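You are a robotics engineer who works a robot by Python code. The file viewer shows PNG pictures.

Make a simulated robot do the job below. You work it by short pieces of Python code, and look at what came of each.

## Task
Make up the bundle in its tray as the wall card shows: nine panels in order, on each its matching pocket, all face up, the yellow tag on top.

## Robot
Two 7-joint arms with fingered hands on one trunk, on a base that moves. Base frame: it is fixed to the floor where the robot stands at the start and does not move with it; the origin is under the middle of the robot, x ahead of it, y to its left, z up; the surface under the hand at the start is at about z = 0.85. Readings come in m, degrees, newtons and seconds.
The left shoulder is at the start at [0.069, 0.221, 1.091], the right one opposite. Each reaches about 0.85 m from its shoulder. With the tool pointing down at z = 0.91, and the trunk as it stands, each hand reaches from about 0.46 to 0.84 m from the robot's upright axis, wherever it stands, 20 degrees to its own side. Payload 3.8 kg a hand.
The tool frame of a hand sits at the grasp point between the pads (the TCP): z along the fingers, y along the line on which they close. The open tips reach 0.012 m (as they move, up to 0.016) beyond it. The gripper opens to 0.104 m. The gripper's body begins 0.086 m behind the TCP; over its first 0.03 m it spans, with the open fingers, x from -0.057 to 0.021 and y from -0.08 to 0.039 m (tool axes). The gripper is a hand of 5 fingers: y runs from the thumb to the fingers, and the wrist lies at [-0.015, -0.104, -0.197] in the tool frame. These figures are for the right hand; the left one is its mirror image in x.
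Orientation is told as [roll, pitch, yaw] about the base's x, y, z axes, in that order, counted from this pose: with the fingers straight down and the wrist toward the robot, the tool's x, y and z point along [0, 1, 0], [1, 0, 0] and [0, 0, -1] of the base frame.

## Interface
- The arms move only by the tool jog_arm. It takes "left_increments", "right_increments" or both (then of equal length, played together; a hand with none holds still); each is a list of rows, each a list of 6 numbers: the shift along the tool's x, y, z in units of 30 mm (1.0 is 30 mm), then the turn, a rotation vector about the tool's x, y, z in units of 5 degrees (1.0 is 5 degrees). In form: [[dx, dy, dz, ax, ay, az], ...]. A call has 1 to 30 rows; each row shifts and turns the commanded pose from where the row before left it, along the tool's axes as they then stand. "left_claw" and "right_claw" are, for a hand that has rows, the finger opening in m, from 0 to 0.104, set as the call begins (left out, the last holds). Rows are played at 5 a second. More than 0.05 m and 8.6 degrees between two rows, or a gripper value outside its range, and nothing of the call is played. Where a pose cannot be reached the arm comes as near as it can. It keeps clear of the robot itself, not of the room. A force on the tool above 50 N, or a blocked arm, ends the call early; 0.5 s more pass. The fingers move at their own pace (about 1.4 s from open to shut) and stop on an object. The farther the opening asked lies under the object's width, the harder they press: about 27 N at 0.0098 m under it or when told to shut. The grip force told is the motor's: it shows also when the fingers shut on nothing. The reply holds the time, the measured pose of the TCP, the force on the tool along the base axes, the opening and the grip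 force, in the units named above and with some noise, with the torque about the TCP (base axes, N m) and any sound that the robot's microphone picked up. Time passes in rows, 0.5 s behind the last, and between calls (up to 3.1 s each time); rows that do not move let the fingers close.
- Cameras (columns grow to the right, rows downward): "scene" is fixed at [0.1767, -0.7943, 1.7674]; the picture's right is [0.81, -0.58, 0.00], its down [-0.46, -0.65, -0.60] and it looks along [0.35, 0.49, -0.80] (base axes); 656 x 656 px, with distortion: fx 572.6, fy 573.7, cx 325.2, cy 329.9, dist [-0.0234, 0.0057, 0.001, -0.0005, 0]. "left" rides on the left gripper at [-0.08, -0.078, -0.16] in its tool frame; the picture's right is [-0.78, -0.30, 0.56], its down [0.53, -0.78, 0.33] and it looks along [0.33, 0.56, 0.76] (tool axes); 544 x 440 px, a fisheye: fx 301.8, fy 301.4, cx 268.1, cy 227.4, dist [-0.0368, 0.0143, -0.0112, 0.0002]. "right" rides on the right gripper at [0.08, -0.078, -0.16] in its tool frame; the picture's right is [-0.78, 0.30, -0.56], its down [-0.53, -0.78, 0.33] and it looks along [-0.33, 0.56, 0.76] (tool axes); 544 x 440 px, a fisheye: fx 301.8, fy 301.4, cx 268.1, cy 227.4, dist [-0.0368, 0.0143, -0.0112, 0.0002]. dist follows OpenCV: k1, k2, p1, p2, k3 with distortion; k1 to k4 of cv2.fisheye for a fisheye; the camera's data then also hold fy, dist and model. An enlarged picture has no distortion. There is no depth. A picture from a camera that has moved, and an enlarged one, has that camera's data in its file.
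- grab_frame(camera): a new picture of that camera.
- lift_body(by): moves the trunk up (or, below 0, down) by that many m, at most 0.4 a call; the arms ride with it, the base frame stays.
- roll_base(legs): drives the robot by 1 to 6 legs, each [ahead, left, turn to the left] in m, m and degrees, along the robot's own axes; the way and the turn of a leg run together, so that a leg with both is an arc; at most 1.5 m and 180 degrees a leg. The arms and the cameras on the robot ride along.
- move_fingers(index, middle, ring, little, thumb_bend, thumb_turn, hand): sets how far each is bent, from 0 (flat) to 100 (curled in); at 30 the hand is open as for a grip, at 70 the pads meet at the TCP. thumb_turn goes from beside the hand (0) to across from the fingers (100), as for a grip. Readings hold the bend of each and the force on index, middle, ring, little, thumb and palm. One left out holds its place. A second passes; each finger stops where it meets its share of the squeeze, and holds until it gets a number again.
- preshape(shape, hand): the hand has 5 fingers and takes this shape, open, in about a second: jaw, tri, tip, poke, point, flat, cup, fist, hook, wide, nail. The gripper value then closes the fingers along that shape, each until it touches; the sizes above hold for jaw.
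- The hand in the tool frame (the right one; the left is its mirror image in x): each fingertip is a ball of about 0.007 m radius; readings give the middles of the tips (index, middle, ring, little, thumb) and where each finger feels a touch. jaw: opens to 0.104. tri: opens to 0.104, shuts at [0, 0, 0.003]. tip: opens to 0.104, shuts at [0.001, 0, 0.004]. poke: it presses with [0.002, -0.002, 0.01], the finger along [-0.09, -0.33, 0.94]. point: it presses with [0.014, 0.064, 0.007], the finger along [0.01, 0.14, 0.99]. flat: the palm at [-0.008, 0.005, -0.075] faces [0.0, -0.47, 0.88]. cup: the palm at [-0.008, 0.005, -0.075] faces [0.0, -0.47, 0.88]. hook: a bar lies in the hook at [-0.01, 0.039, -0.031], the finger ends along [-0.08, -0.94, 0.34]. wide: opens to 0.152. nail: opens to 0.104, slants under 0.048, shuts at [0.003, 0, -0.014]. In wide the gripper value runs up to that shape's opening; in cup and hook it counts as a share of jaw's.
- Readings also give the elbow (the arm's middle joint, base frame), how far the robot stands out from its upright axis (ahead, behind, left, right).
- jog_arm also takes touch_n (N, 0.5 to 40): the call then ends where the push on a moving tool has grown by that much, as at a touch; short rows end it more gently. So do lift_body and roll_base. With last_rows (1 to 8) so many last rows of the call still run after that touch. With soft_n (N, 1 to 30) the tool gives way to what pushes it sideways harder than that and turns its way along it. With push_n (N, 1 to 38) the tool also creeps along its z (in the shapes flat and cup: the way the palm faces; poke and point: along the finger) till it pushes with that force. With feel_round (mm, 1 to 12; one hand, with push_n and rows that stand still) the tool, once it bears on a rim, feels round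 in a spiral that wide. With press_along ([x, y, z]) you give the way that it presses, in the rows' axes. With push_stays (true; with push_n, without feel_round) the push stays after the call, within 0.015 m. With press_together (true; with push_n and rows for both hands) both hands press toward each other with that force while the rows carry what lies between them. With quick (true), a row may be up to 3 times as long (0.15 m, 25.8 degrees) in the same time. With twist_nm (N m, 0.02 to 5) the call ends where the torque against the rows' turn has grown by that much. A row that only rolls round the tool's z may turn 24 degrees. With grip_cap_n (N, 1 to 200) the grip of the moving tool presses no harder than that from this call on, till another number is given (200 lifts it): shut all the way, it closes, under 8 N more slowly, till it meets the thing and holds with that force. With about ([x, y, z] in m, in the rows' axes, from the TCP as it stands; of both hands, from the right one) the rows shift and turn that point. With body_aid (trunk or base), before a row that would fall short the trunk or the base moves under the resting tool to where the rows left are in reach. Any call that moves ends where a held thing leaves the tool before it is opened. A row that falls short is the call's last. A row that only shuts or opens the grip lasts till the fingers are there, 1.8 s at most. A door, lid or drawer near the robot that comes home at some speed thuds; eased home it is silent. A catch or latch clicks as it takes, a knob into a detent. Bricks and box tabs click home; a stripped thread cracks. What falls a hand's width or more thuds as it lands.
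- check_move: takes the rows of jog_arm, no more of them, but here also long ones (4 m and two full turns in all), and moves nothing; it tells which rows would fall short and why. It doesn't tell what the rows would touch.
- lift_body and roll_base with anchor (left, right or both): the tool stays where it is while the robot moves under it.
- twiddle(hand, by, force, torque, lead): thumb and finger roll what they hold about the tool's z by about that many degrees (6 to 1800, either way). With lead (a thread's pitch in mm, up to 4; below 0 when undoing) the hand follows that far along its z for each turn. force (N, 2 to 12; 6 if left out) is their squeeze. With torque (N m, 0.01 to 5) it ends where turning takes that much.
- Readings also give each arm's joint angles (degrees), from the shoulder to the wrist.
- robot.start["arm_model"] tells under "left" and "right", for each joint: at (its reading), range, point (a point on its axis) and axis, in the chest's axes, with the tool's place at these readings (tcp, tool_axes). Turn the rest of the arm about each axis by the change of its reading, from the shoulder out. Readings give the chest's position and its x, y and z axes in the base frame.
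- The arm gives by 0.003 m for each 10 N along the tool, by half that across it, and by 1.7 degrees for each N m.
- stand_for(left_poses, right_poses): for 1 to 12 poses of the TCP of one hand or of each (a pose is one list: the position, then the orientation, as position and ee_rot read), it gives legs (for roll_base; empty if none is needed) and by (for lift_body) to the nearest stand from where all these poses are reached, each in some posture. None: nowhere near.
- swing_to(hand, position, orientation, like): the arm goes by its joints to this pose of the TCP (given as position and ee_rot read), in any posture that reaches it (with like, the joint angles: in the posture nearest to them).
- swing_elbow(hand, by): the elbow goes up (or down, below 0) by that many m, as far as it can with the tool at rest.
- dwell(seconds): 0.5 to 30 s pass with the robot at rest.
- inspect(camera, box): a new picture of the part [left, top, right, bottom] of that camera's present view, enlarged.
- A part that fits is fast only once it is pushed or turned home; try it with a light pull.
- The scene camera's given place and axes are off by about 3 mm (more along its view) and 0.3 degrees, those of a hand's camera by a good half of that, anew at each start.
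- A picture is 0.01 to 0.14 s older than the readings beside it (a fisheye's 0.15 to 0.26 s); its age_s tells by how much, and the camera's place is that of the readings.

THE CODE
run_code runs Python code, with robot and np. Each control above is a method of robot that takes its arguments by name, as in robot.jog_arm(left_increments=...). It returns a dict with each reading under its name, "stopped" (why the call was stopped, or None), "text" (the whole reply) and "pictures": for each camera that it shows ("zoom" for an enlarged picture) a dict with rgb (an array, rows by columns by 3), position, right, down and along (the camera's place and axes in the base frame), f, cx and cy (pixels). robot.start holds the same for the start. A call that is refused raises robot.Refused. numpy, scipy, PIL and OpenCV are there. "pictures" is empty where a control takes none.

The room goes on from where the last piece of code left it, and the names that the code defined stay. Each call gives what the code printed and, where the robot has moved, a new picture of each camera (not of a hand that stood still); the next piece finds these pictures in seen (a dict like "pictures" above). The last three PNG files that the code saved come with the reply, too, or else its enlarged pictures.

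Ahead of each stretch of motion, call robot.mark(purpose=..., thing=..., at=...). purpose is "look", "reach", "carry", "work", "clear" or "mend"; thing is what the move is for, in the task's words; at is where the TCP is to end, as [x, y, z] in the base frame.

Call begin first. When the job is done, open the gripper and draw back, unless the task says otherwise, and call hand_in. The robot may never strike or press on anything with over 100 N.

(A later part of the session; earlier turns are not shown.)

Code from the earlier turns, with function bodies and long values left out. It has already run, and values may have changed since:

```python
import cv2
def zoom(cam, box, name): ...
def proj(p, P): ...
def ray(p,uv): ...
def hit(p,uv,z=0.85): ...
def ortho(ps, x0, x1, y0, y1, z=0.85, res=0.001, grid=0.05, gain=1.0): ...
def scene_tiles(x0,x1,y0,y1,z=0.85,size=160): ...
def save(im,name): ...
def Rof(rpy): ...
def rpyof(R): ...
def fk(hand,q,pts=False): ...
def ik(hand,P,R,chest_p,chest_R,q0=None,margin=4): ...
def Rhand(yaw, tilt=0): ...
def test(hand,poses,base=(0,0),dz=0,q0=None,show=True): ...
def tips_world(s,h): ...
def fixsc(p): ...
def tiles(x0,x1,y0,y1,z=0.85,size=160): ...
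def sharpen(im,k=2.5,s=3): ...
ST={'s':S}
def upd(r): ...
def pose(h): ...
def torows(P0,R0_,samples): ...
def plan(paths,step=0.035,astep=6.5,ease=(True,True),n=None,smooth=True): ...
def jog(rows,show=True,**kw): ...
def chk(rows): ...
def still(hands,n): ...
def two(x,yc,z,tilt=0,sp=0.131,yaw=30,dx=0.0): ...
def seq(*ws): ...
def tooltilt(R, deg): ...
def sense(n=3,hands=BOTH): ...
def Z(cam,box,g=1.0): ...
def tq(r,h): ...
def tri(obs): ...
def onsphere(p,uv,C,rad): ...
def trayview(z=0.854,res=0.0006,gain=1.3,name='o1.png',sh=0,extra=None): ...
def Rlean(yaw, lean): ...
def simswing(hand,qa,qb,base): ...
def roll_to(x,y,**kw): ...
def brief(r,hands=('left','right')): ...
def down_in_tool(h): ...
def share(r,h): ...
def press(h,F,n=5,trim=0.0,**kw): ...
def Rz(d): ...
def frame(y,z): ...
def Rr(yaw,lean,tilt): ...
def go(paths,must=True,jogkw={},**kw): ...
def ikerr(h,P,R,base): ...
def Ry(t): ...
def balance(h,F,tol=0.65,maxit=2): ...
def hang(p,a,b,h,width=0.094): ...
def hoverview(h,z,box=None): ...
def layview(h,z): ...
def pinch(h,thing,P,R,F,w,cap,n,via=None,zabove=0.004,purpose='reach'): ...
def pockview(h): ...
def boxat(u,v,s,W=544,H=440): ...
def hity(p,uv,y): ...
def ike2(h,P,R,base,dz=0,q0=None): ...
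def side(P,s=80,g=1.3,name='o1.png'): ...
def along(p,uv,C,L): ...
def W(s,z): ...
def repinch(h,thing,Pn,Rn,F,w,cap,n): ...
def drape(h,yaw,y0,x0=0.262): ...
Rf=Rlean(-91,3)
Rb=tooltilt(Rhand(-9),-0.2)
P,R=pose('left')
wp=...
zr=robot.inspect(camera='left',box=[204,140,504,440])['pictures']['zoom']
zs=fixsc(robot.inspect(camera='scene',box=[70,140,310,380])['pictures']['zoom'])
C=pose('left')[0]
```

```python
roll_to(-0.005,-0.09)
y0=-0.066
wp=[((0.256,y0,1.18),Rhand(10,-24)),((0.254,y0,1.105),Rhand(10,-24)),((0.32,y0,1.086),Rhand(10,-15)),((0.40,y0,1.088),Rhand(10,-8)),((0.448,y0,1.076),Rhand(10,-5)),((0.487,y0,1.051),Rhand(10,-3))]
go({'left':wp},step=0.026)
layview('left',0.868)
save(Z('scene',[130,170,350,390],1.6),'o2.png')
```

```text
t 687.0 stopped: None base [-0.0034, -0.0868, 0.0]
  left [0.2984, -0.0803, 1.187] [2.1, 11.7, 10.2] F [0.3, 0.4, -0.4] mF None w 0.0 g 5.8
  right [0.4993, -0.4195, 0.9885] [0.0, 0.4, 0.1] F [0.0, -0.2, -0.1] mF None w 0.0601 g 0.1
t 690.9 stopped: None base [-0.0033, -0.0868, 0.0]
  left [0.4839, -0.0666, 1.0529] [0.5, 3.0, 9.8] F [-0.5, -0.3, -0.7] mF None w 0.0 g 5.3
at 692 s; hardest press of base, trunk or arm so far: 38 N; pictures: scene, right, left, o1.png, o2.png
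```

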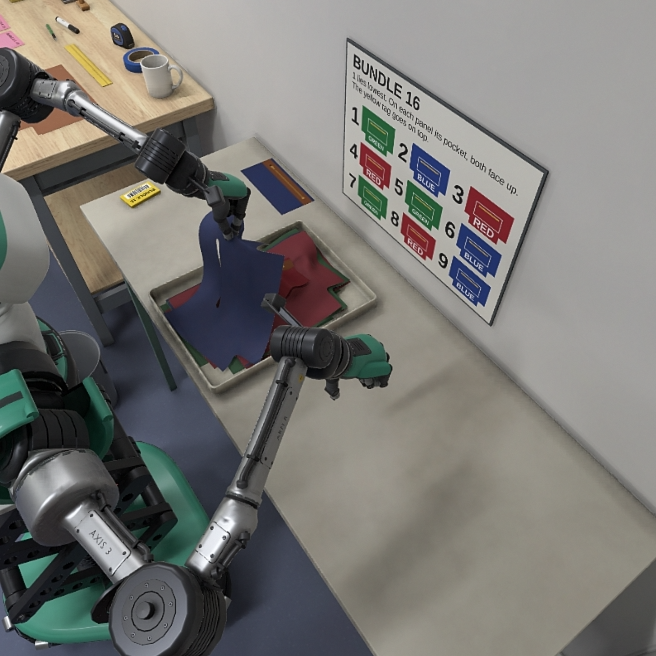

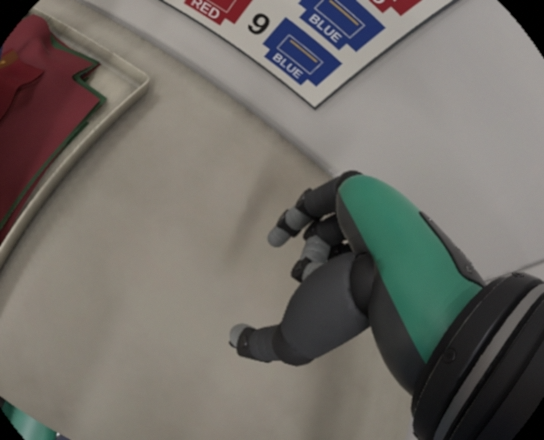

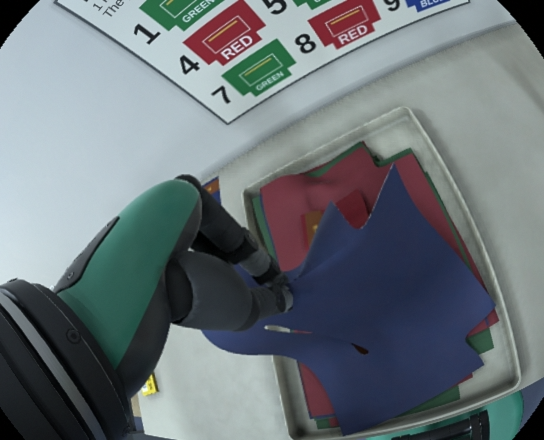

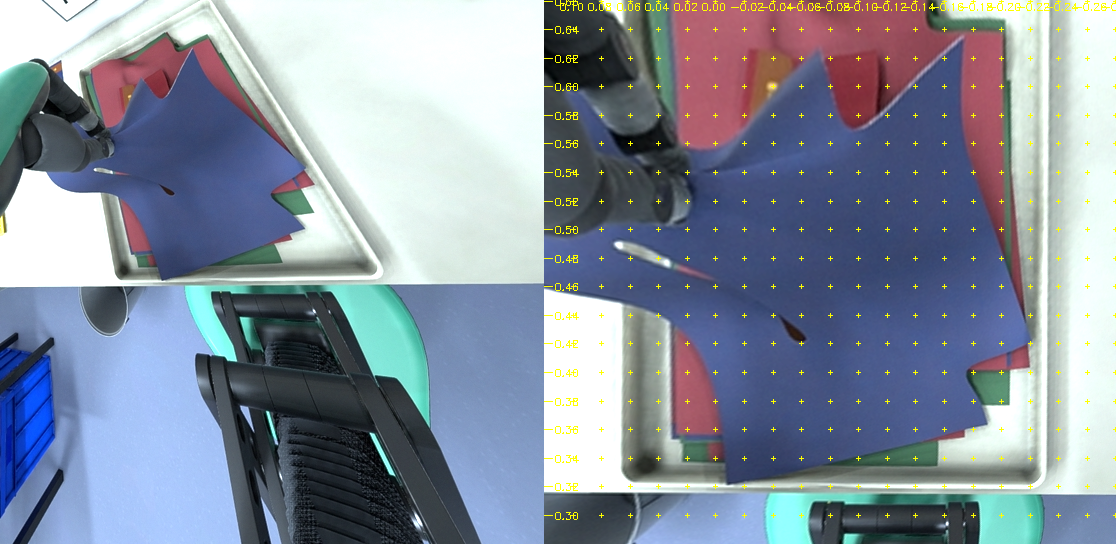

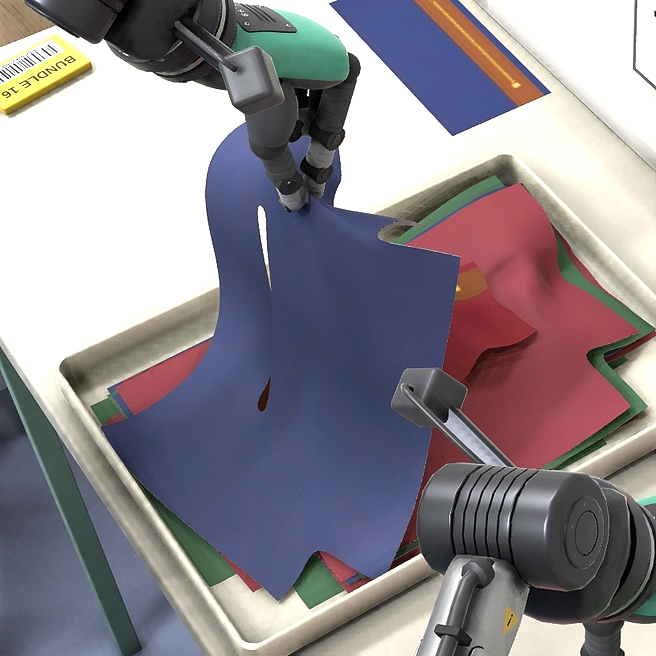

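```python
robot.mark(purpose='mend',thing='blue panel 9',at=[0.40,-0.06,1.09])
def Rd(yaw,tilt,lean): return Ry(tilt)@Rz(90+yaw)@Rlean(-90,lean)
y0=-0.058
up=[((0.45,-0.064,1.115),Rd(7,-4,3)),((0.37,y0,1.18),Rd(3,-12,6)),((0.258,y0,1.18),Rd(1,-24,8))]
dn=[((0.255,y0,1.105),Rd(1,-24,8)),((0.32,y0,1.086),Rd(1,-15,8)),((0.40,y0-0.004,1.088),Rd(1,-8,8))]
print(chk(plan({'left':up+dn},step=0.035))[:200])
go({'left':up},step=0.034); go({'left':dn},step=0.026)
layview('left',0.872)
save(Z('scene',[110,170,330,390],1.6),'o2.png')
```

```text
every row is in reach
left fingertips at the last pose, as now bent (base frame): [[0.403, -0.064, 1.082], [0.406, -0.061, 1.147], [0.406, -0.046, 1.156], [0.405, -0.035, 1.162], [0.391, -0.06, 1.084]
t 694.2 stopped: None base [-0.0033, -0.0868, 0.0]
  left [0.2587, -0.057, 1.1785] [8.6, 23.9, 1.3] F [0.0, 1.2, 0.5] mF None w 0.0 g 6.0
t 697.0 stopped: None base [-0.0033, -0.0868, 0.0]
  left [0.4006, -0.0639, 1.0871] [8.2, 8.0, 1.0] F [0.0, -0.4, 0.2] mF None w 0.0 g 5.7
at 698 s; hardest press of base, trunk or arm so far: 38 N; pictures: scene, left, o1.png, o2.png
```

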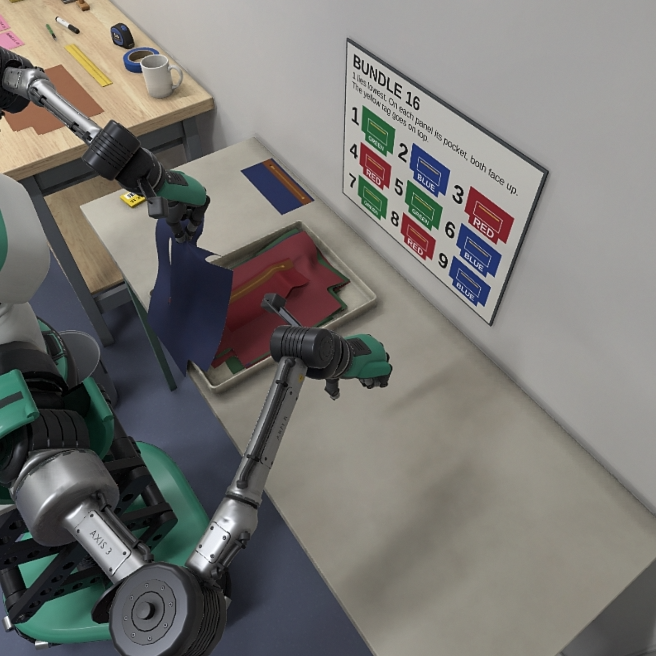

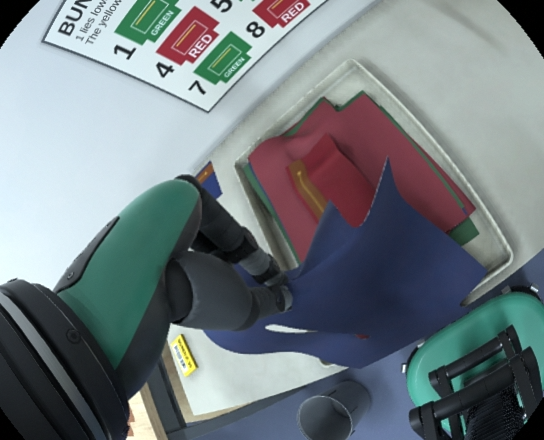

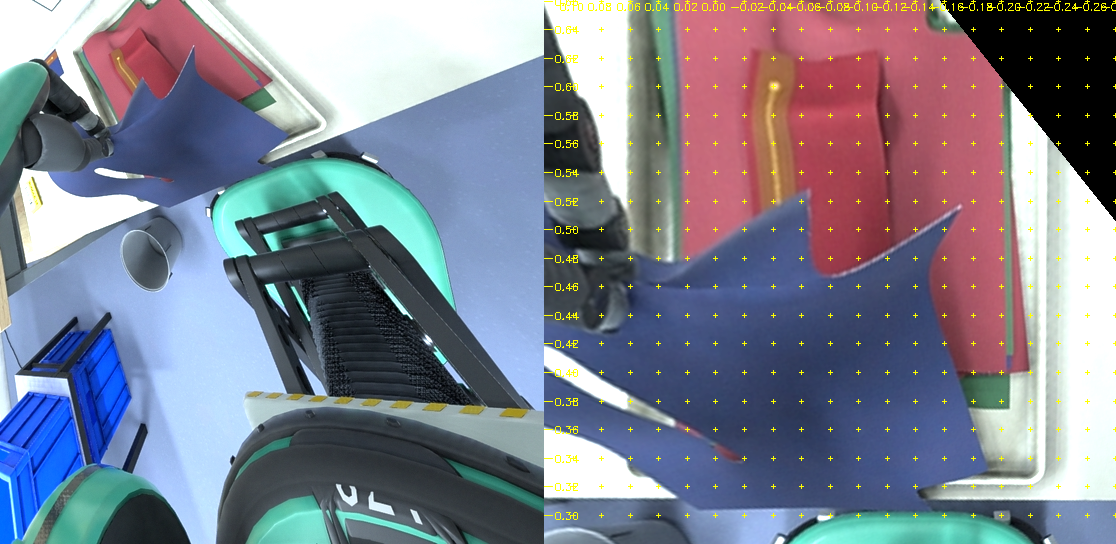

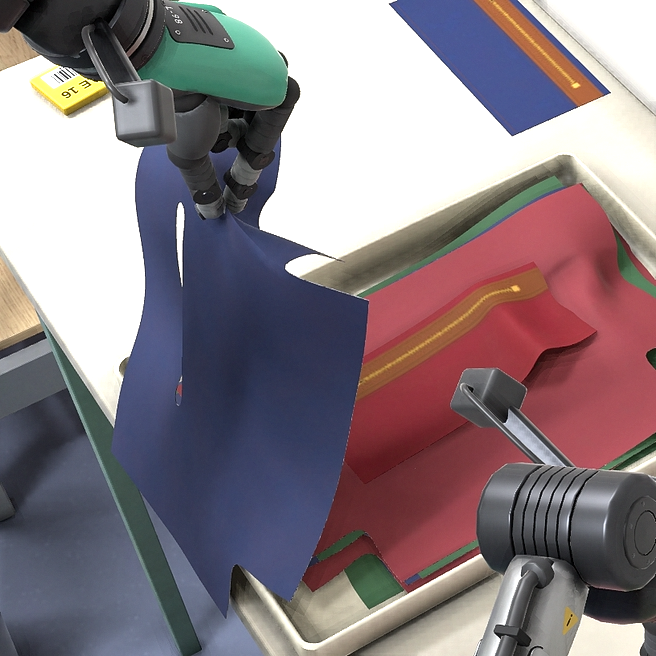

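```python
robot.mark(purpose='carry',thing='blue panel 9',at=[0.615,-0.08,0.92])
go({'left':[((0.448,-0.07,1.076),Rd(1,-5,8)),((0.487,-0.076,1.052),Rd(1,-3,7)),((0.529,-0.08,1.012),Rd(2,0,5))]},step=0.024)
layview('left',0.868)
save(Z('scene',[130,170,350,390],1.6),'o2.png')
```

```text
t 700.1 stopped: None base [-0.0033, -0.0868, 0.0]
  left [0.5293, -0.0791, 1.0136] [4.7, 0.1, 2.0] F [-0.4, 0.3, -1.1] mF None w 0.0 g 6.1
at 700 s; hardest press of base, trunk or arm so far: 38 N; pictures: scene, left, o1.png, o2.png
```

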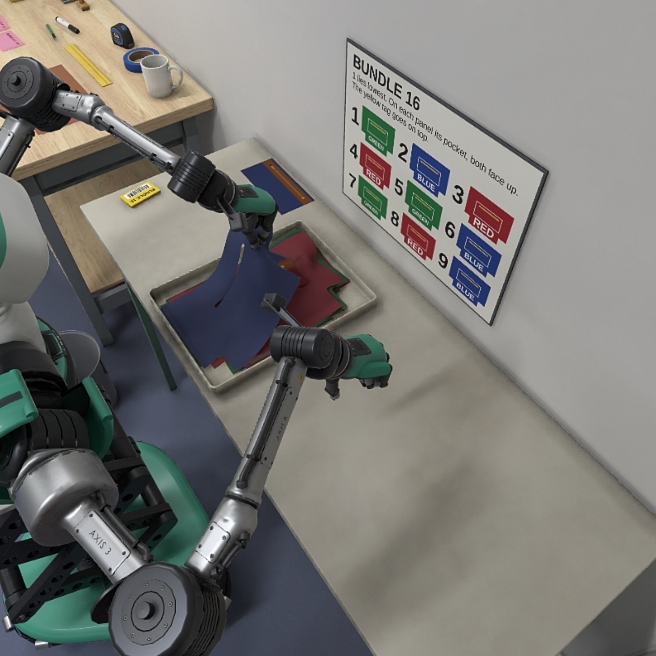

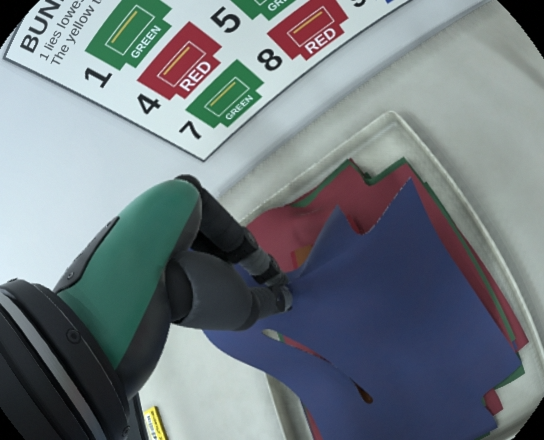

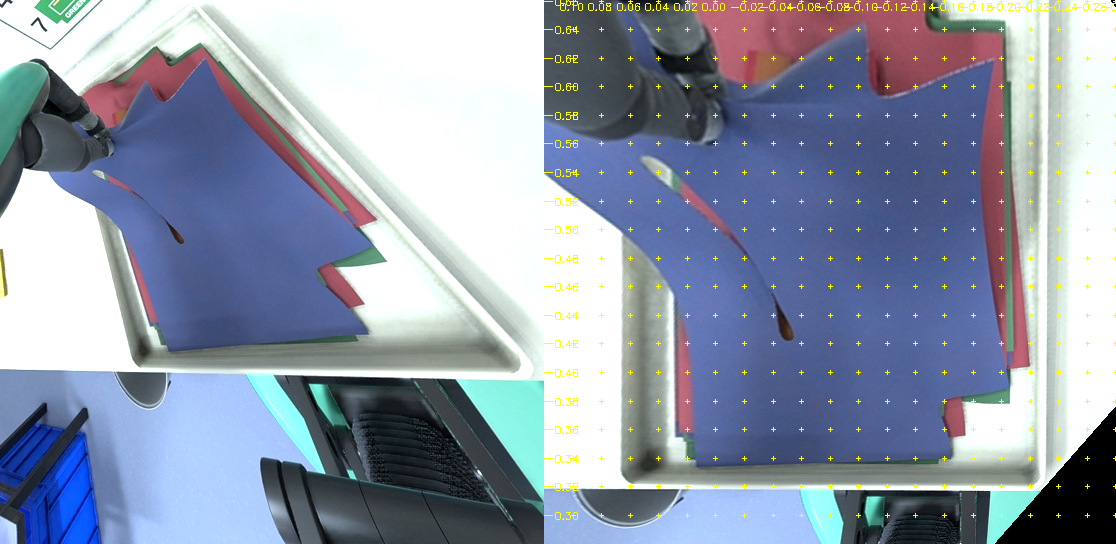

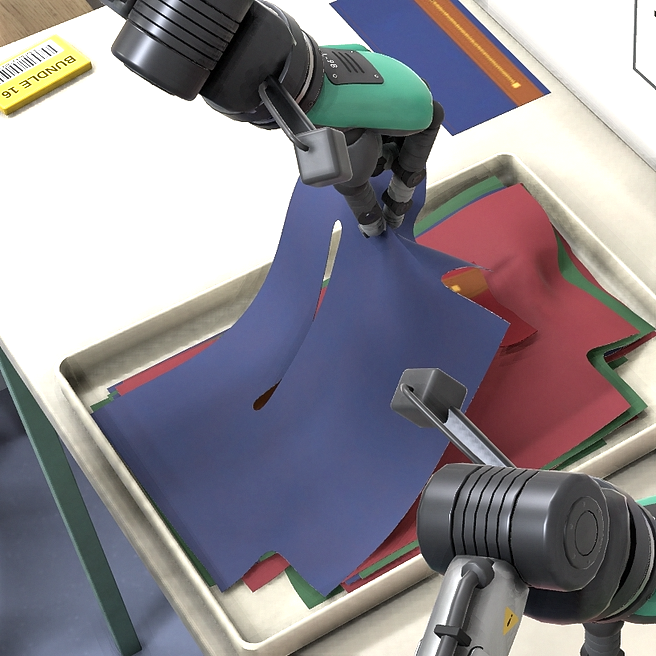

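```python
go({'left':[((0.57,-0.082,0.988),Rd(3,3,4)),((0.60,-0.084,0.955),Rd(4,8,3)),((0.62,-0.085,0.928),Rd(5,14,2))]},step=0.02)
save(Z('left',[200,100,544,440],1.5),'o1.png')
save(Z('scene',[130,170,380,420],1.6),'o2.png')
```

```text
t 702.1 stopped: None base [-0.0033, -0.0868, 0.0]
  left [0.6218, -0.0843, 0.9286] [0.6, -14.1, 5.2] F [0.3, 0.2, 0.2] mF None w 0.0 g 6.5
at 702 s; hardest press of base, trunk or arm so far: 38 N; pictures: scene, left, o1.png, o2.png
```

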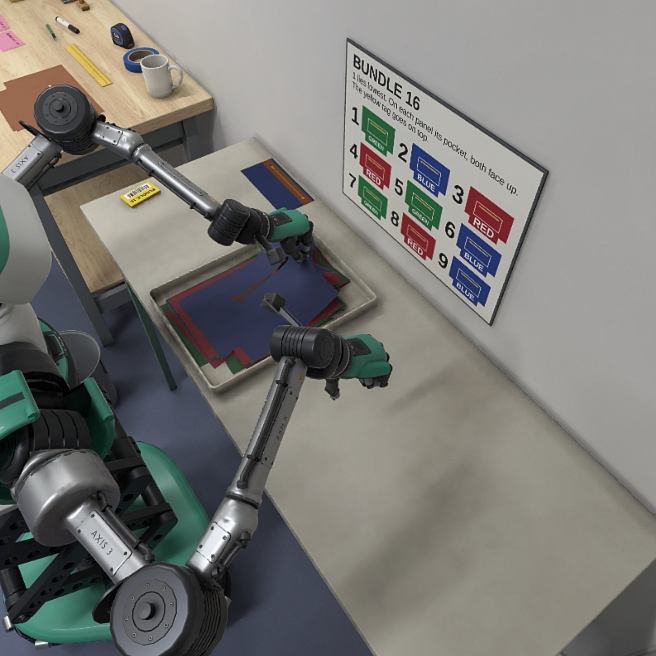

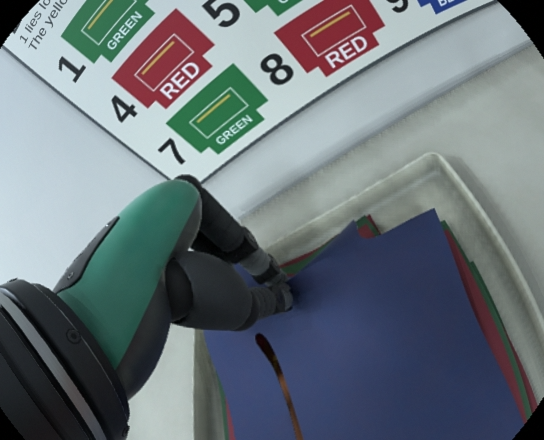

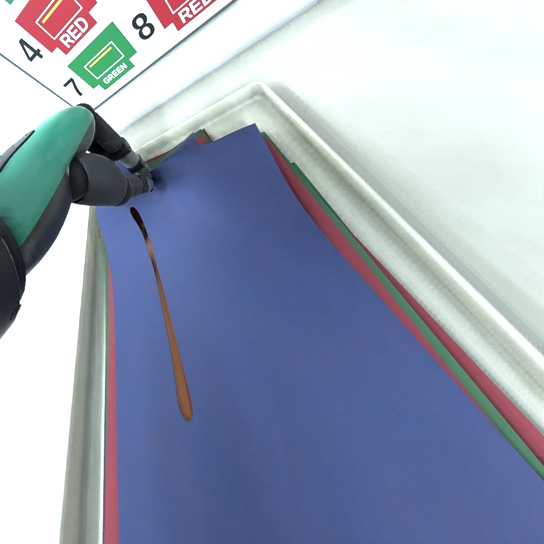

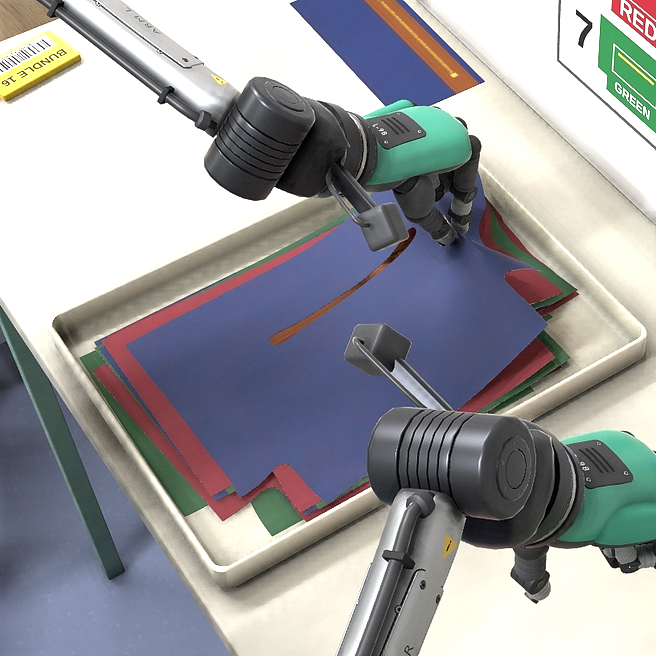

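```python
import inspect as _i
print(pose('left'))
```

```text
(array([ 0.6218, -0.0843,  0.9286]), array([[-0.0931682 ,  0.96588041,  0.24165   ],
       [ 0.99559858,  0.087902  ,  0.03250693],
       [ 0.01015629,  0.24361501, -0.96981884]]))
at 702 s; hardest press of base, trunk or arm so far: 38 N; pictures: none, as the robot has not moved
```

```python
T=trayview(z=0.865,gain=1.5,name='o1.png')
a=robot.grab_frame(camera='left')['pictures']['left']; save(np.clip(a['rgb']*1.5,0,255).astype(np.uint8),'o2.png')
z=Z('scene',[100,130,360,390],1.5); save(z,'o3.png')
```

```text
at 702 s; hardest press of base, trunk or arm so far: 38 N; pictures: o1.png, o2.png, o3.png
```

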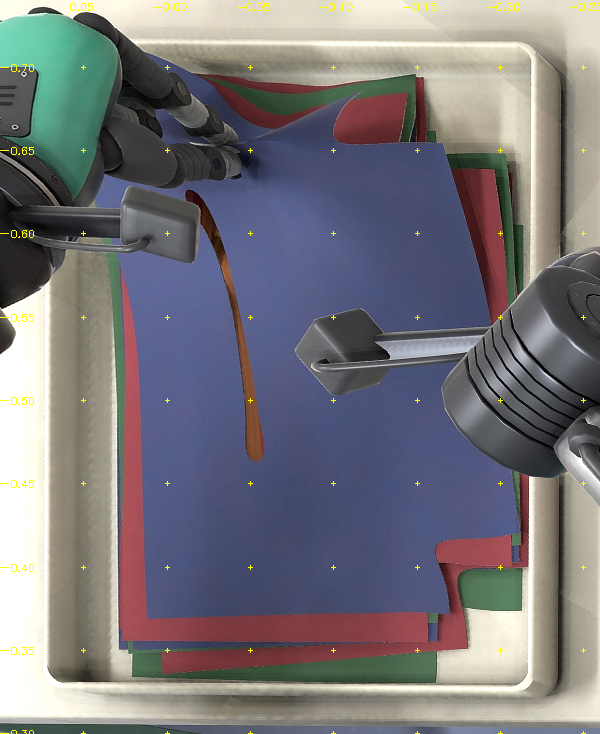

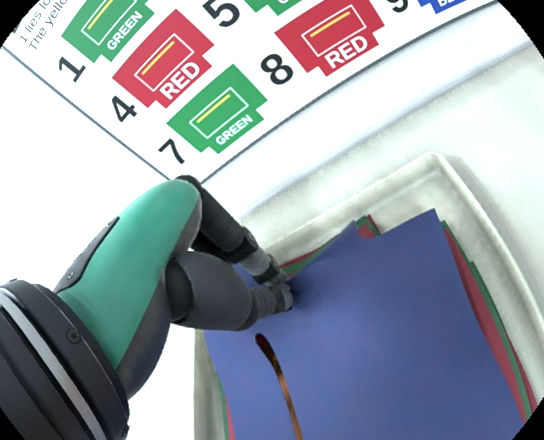

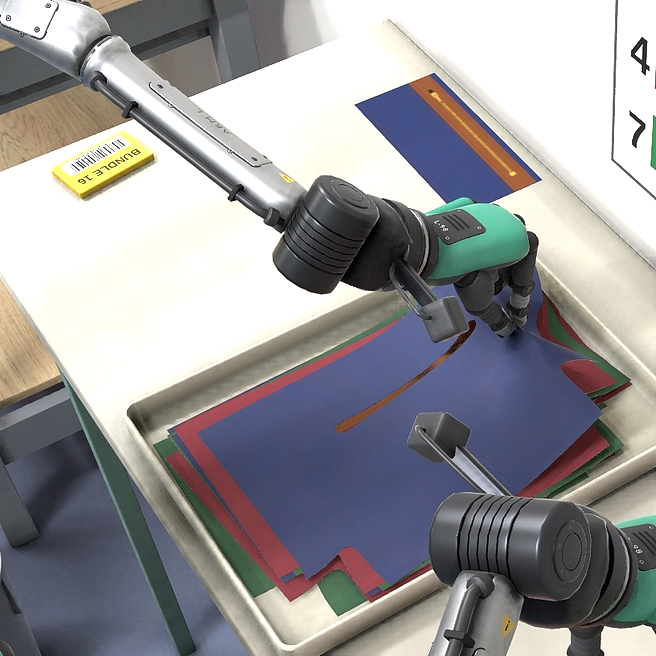

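```python
robot.mark(purpose='carry',thing='blue panel 9',at=[0.626,-0.085,0.912])
R=Rd(5,14,2)
go({'left':[(np.array([0.626,-0.085,0.912]),R)]},step=0.012)
robot.mark(purpose='clear',thing='blue panel 9',at=[0.625,-0.06,0.99])
go({'left':[(np.array([0.632,-0.085,0.914]),R),(np.array([0.635,-0.085,0.922]),R)]},step=0.004,jogkw={'left_claw':0.05})
go({'left':[(np.array([0.632,-0.082,0.96]),R),(np.array([0.62,-0.04,1.0]),Rd(0,8,2))]},step=0.03)
T=trayview(z=0.868,gain=1.5,name='o1.png')
```

```text
t 703.6 stopped: None base [-0.0033, -0.0868, 0.0]
  left [0.6265, -0.0858, 0.9135] [1.1, -14.2, 5.2] F [-0.3, -0.1, 0.3] mF None w 0.0 g 5.9
t 705.2 stopped: None base [-0.0033, -0.0868, 0.0]
  left [0.6334, -0.0838, 0.9185] [0.6, -13.9, 5.2] F [0.7, 0.8, 0.2] mF None w 0.05 g 0.0
t 707.0 stopped: None base [-0.0033, -0.0868, 0.0]
  left [0.6187, -0.0423, 1.0005] [2.1, -7.7, -0.2] F [1.0, -0.2, -0.2] mF None w 0.05 g 0.0
at 707 s; hardest press of base, trunk or arm so far: 38 N; pictures: scene, left, o1.png
```

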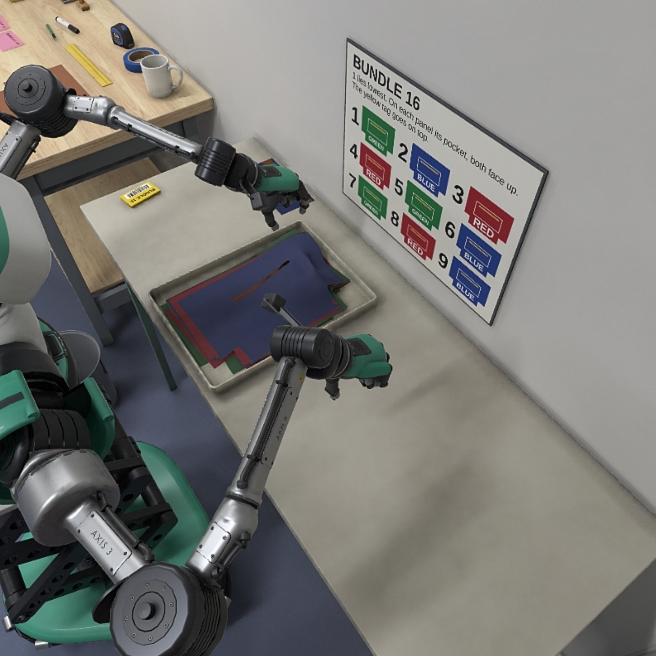

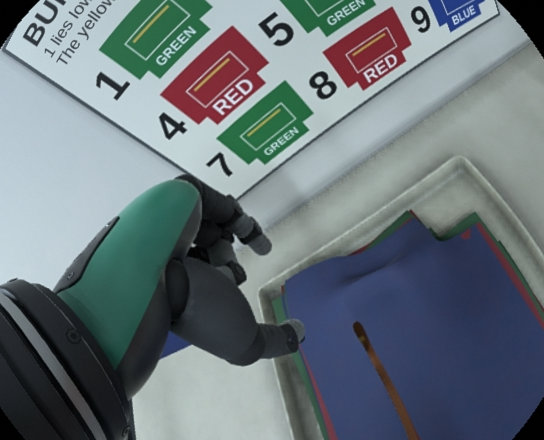

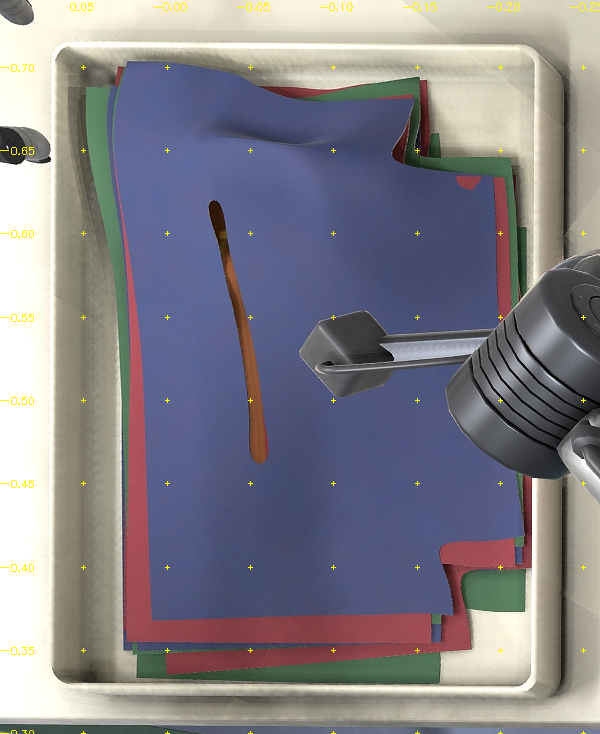

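```python
zl=robot.inspect(camera='left',box=[260,170,540,440])['pictures']['zoom']
save(cv2.resize(sharpen(np.clip(zl['rgb']*1.6,0,255).astype(np.uint8),1),None,fx=1.4,fy=1.4),'o1.png')
zs=fixsc(robot.inspect(camera='scene',box=[245,215,365,335])['pictures']['zoom'])
save(np.clip(zs['rgb']*1.7,0,255).astype(np.uint8),'o2.png')
T=tiles(0.36,0.82,0.08,0.46,size=130)
save(ortho(T,0.36,0.82,0.08,0.46,z=0.852,res=0.0006,grid=0.05,gain=1.2),'o3.png')
```

```text
at 707 s; hardest press of base, trunk or arm so far: 38 N; pictures: o1.png, o2.png, o3.png
```

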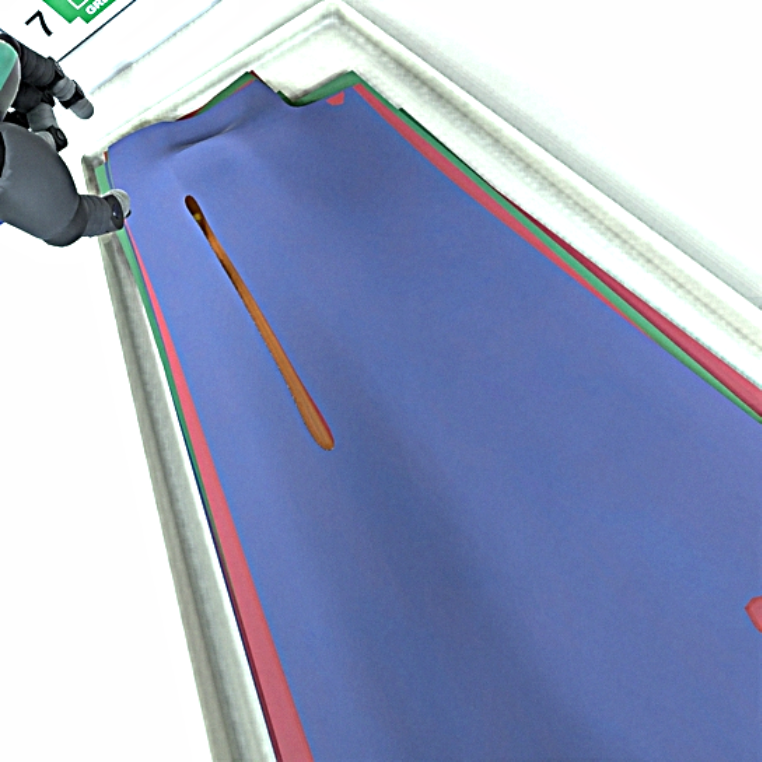

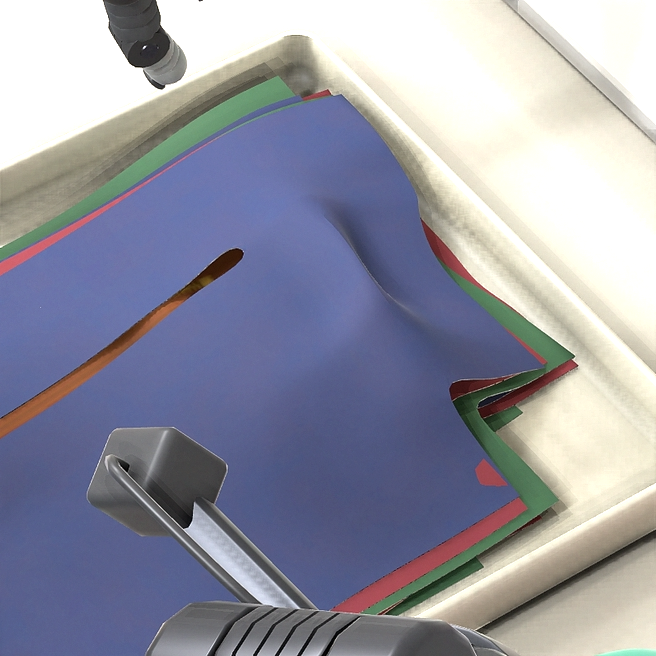

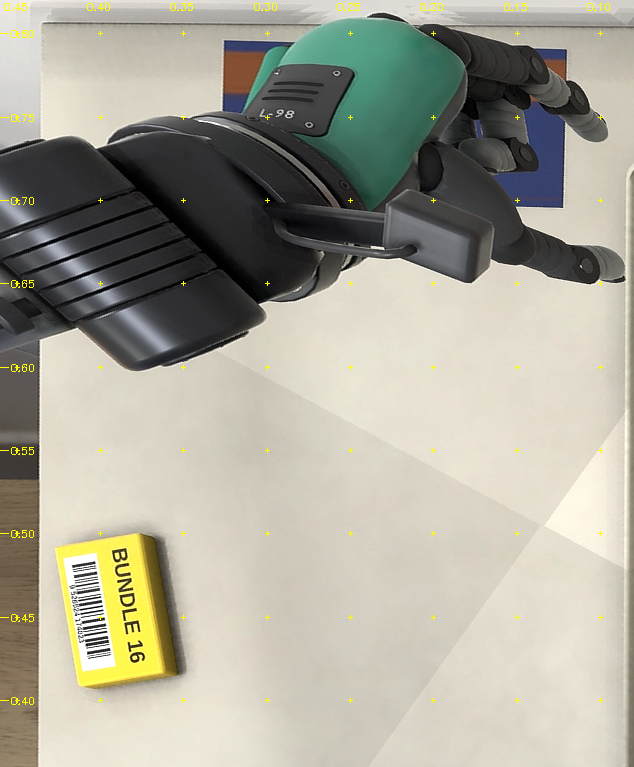

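```python
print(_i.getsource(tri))
zs2=fixsc(robot.inspect(camera='scene',box=[160,240,300,380])['pictures']['zoom'])
save(np.clip(zs2['rgb']*1.7,0,255).astype(np.uint8),'o2.png')
print(tri(zl,(189/1.4,197/1.4),zs,(242,252)))
print(tri(zl,(205/1.4,139/1.4),zs,(372,277)))
print(tri(zl,(106/1.4,155/1.4),zs,(341,95)))
print(tri(zl,(256/1.4,81/1.4),zs,(544,367)))
print(tri(zl,(347/1.4,87/1.4),zs,(524,501)))
```

```text
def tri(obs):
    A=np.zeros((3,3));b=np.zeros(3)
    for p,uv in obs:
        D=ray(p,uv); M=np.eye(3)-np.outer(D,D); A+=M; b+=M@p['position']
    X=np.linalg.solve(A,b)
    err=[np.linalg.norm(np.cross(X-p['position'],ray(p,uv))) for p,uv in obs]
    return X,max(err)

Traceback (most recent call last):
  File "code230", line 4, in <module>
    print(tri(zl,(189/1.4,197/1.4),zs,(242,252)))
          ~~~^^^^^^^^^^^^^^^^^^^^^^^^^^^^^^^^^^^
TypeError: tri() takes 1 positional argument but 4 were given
at 707 s; hardest press of base, trunk or arm so far: 38 N; pictures: o2.png
```

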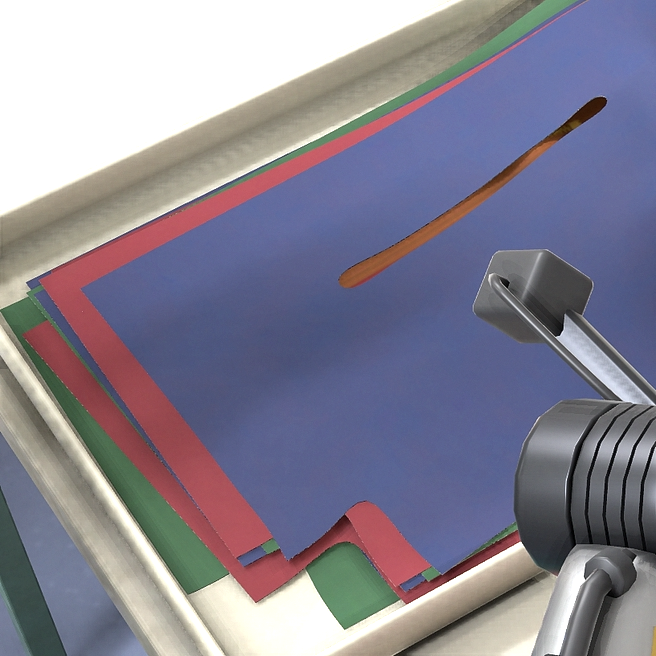

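```python
for n,a,p,b in [('slot far',(189,197),zs,(242,252)),('slot near',(328,448),zs2,(340,282)),('ridge',(205,139),zs,(372,277)),('far left',(106,155),zs,(341,95)),('far right',(256,81),zs,(544,367)),('notch',(347,87),zs,(524,501))]:
    X,e=tri([(zl,(a[0]/1.4,a[1]/1.4)),(p,b)]); print(n,np.round(X,3),round(e,4))
print(ST['s'].keys())
```

```text
slot far [ 0.607 -0.049  0.891] 0.0012
slot near [ 0.462 -0.057  0.871] 0.0003
ridge [ 0.648 -0.08   0.88 ] 0.0001
far left [0.712 0.041 0.846] 0.0034
far right [ 0.685 -0.143  0.86 ] 0.001
notch [ 0.639 -0.192  0.858] 0.0003
dict_keys(['stopped', 'text', 't', 'left_position', 'left_ee_rot', 'left_contact_force', 'left_wrist_torque', 'left_gripper_width', 'left_grasp_force', 'left_shape', 'left_bend', 'left_finger forces', 'left_fingertips', 'left_joint angles', 'left_elbow', 'right_position', 'right_ee_rot', 'right_contact_force', 'right_wrist_torque', 'right_gripper_width', 'right_grasp_force', 'right_shape', 'right_bend', 'right_finger forces', 'right_fingertips', 'right_joint angles', 'right_elbow', "left joints allow a turn about the tool's z of", 'trunk travel left (down, up)', 'robot x, y, heading', 'stands out', 'chest position', 'chest axes', 'hardest press of base, trunk or arm so far', 'stops so far', 'pictures'])
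at 707 s; hardest press of base, trunk or arm so far: 38 N; pictures: none, as the robot has not moved
```

```python
P=np.array([0.742,0.167,0.852]); Rp=Rlean(-91,12)
print(chk(plan({'left':[(np.array([0.68,0.08,0.99]),Rlean(-45,8)),(np.array([0.725,0.16,0.93]),Rlean(-85,12)),(P+[0,0,0.028],Rp),(P,Rp)]},step=0.032,astep=7.5))[:600])
print(ST['s']['stands out'], ST['s']['trunk travel left (down, up)'])
```

```text
left hand would fall short: row 12, 13, 14 (row 12: the arm is stretched; short by 0.006 m and 2.0 degrees; the last pose is in reach with the trunk moved by -0.15 m; with body_aid the robot looks for a place from which the rows are in reach)
left fingertips at the last pose, as now bent (base frame): [[0.743, 0.136, 0.849], [0.742, 0.172, 0.901], [0.756, 0.175, 0.913], [0.765, 0.176, 0.921], [0.744, 0.201, 0.85]]
[0.672, 0.369, 0.399, 0.576] [-0.174, 0.282]
at 707 s; hardest press of base, trunk or arm so far: 38 N; pictures: scene
```

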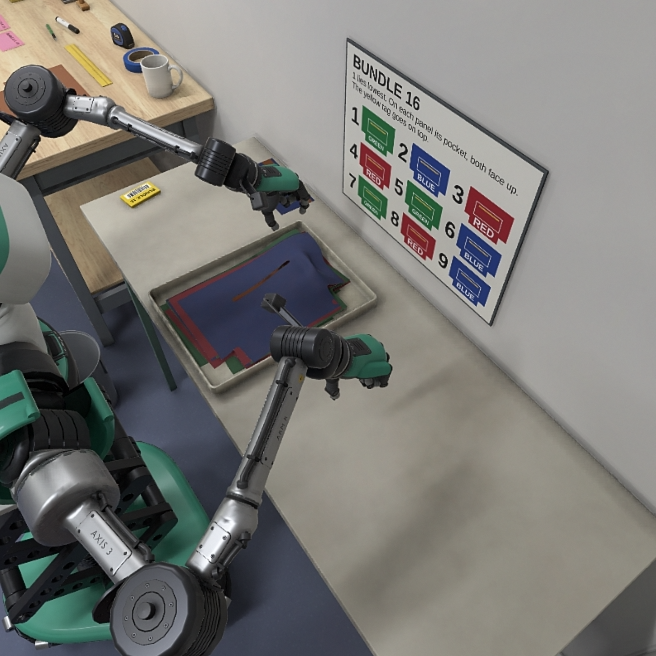

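```python
robot.mark(purpose='reach',thing='blue pocket for panel 9',at=[0.742,0.167,0.88])
roll_to(0.05,-0.087)
go({'left':[(np.array([0.70,0.08,0.99]),Rlean(-45,8)),(np.array([0.73,0.155,0.94]),Rlean(-85,12)),(P+[0,0,0.035],Rp)]},step=0.035,astep=8)
zl=robot.inspect(camera='left',box=[204,160,484,440])['pictures']['zoom']
save(np.hstack([np.clip(zl['rgb']*1.3,0,255).astype(np.uint8),ortho(zl,0.60,0.60+0.0004*543.5,0.06,0.30,z=0.851,res=0.0004,grid=0.02,gain=1.3)[:544]]),'o1.png')
print(ST['s']['left_fingertips'])
```

```text
t 708.8 stopped: None base [0.0463, -0.0889, -0.1]
  left [0.6706, -0.0421, 1.0004] [2.1, -7.7, -0.1] F [0.1, 0.6, 0.0] mF None w 0.05 g 0.0
  right [0.5486, -0.4194, 0.9898] [0.0, 0.3, 0.1] F [0.0, -0.4, -0.6] mF None w 0.0601 g 0.0
t 712.1 stopped: None base [0.0462, -0.0889, -0.1]
  left [0.741, 0.1682, 0.8862] [11.9, -0.1, -91.0] F [0.6, 0.3, 1.3] mF None w 0.05 g 0.1
[[-0.0006, 0.0317, 0.0046], [0.0089, -0.0039, -0.0472], [0.025, -0.0064, -0.056], [0.0359, -0.0085, -0.0619], [0.0002, -0.0329, 0.0028]]
at 712 s; hardest press of base, trunk or arm so far: 38 N; pictures: scene, right, left, o1.png
```

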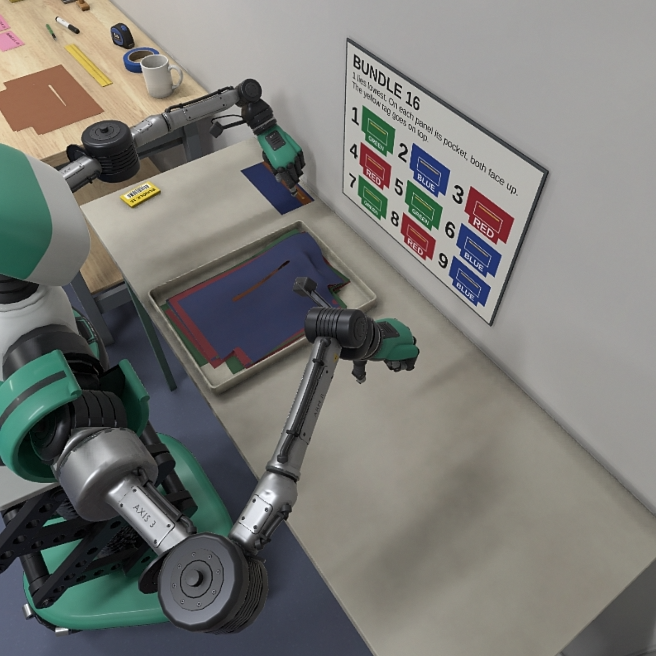

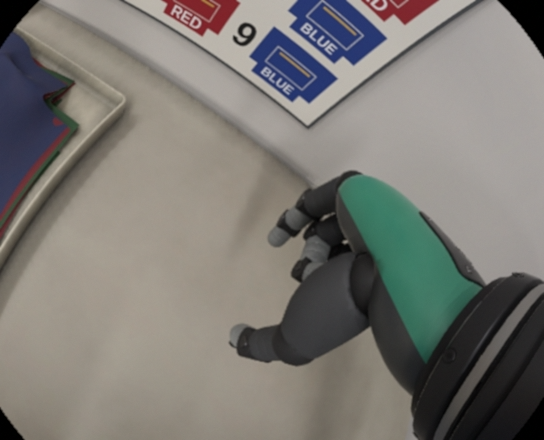

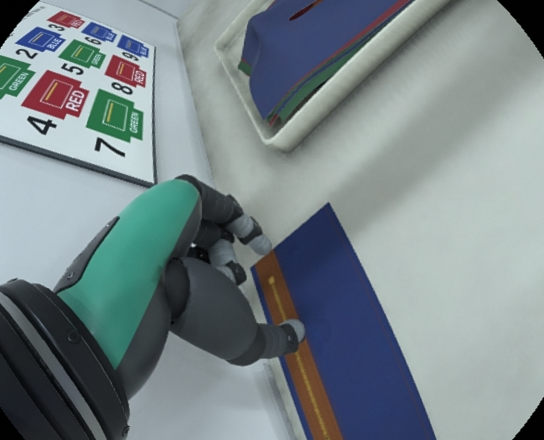

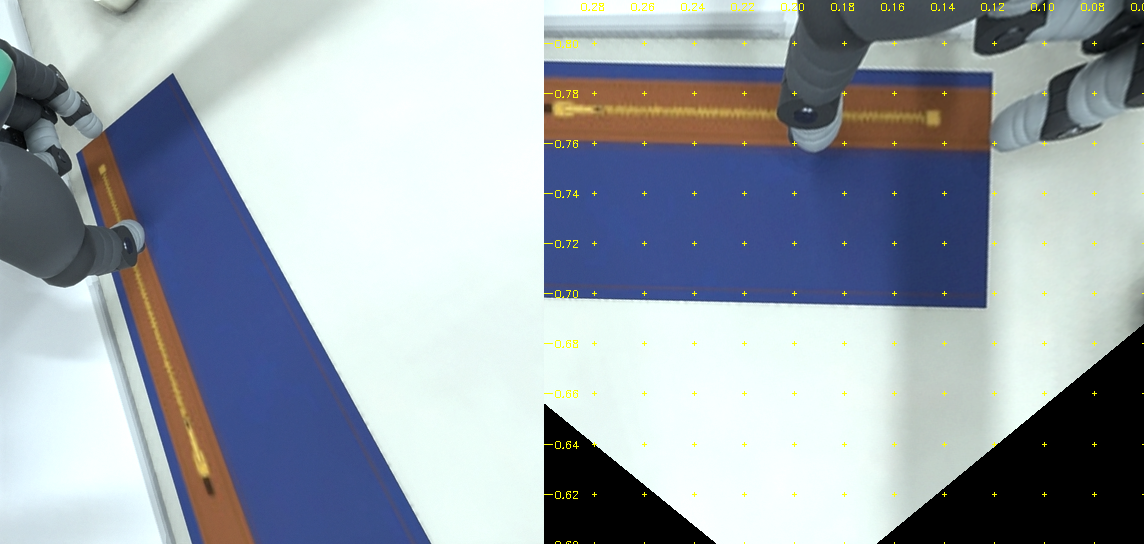

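```python
P=np.array([0.742,0.167,0.861]); Rp=Rlean(-91,12)
robot.mark(purpose='reach',thing='blue pocket for panel 9',at=[0.742,0.167,0.861])
go({'left':[(P+[0,0,0.004],Rp)]},step=0.014,jogkw={'grip_cap_n':6})
balance('left',3.8)
robot.mark(purpose='work',thing='blue pocket for panel 9',at=[0.742,0.167,0.861])
press('left',3.8,n=11,left_claw=0.0,grip_cap_n=6)
zl=robot.inspect(camera='left',box=[204,160,484,440])['pictures']['zoom']
save(np.hstack([np.clip(zl['rgb']*1.3,0,255).astype(np.uint8),ortho(zl,0.60,0.60+0.0004*543.5,0.06,0.30,z=0.851,res=0.0004,grid=0.02,gain=1.3)[:544]]),'o1.png')
```

```text
t 713.3 stopped: None base [0.0462, -0.0889, -0.1]
  left [0.7428, 0.165, 0.8657] [11.9, 0.0, -90.9] F [-0.1, -0.2, 0.2] mF None w 0.05 g 0.1
t 714.8 stopped: None base [0.0462, -0.0889, -0.1]
  left [0.7423, 0.1655, 0.8625] [12.1, 0.0, -90.8] F [0.6, 0.3, 4.6] mF [0.16, 0.01, 2.38] w 0.0503 g 0.1
   {'left_touch': [[-0.0021, 0.0352, 0.0118], None, None, None, [-0.002, -0.0366, 0.0123]]}
     left Fz 4.6 tau 0.020 index-thumb 0.7 N  tilt 0.00  tips [-0.0006, 0.0317, 0.0046] [0.0002, -0.0329, 0.0028]
t 717.6 stopped: None base [0.0462, -0.0889, -0.1]
  left [0.7415, 0.1674, 0.8625] [12.0, 0.1, -90.9] F [-0.7, 1.4, 5.4] mF [-0.28, -0.41, 4.26] w 0.0 g 6.2
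   {'left_touch': [None, None, None, None, [-0.0011, -0.0077, 0.0099]]}
     left Fz 5.4 tau -0.060 index-thumb -9.2 N  tilt 0.10  tips [-0.0019, 0.0039, 0.0037] [0.0013, -0.0072, 0.0044]
at 718 s; hardest press of base, trunk or arm so far: 38 N; pictures: scene, left, o1.png
```

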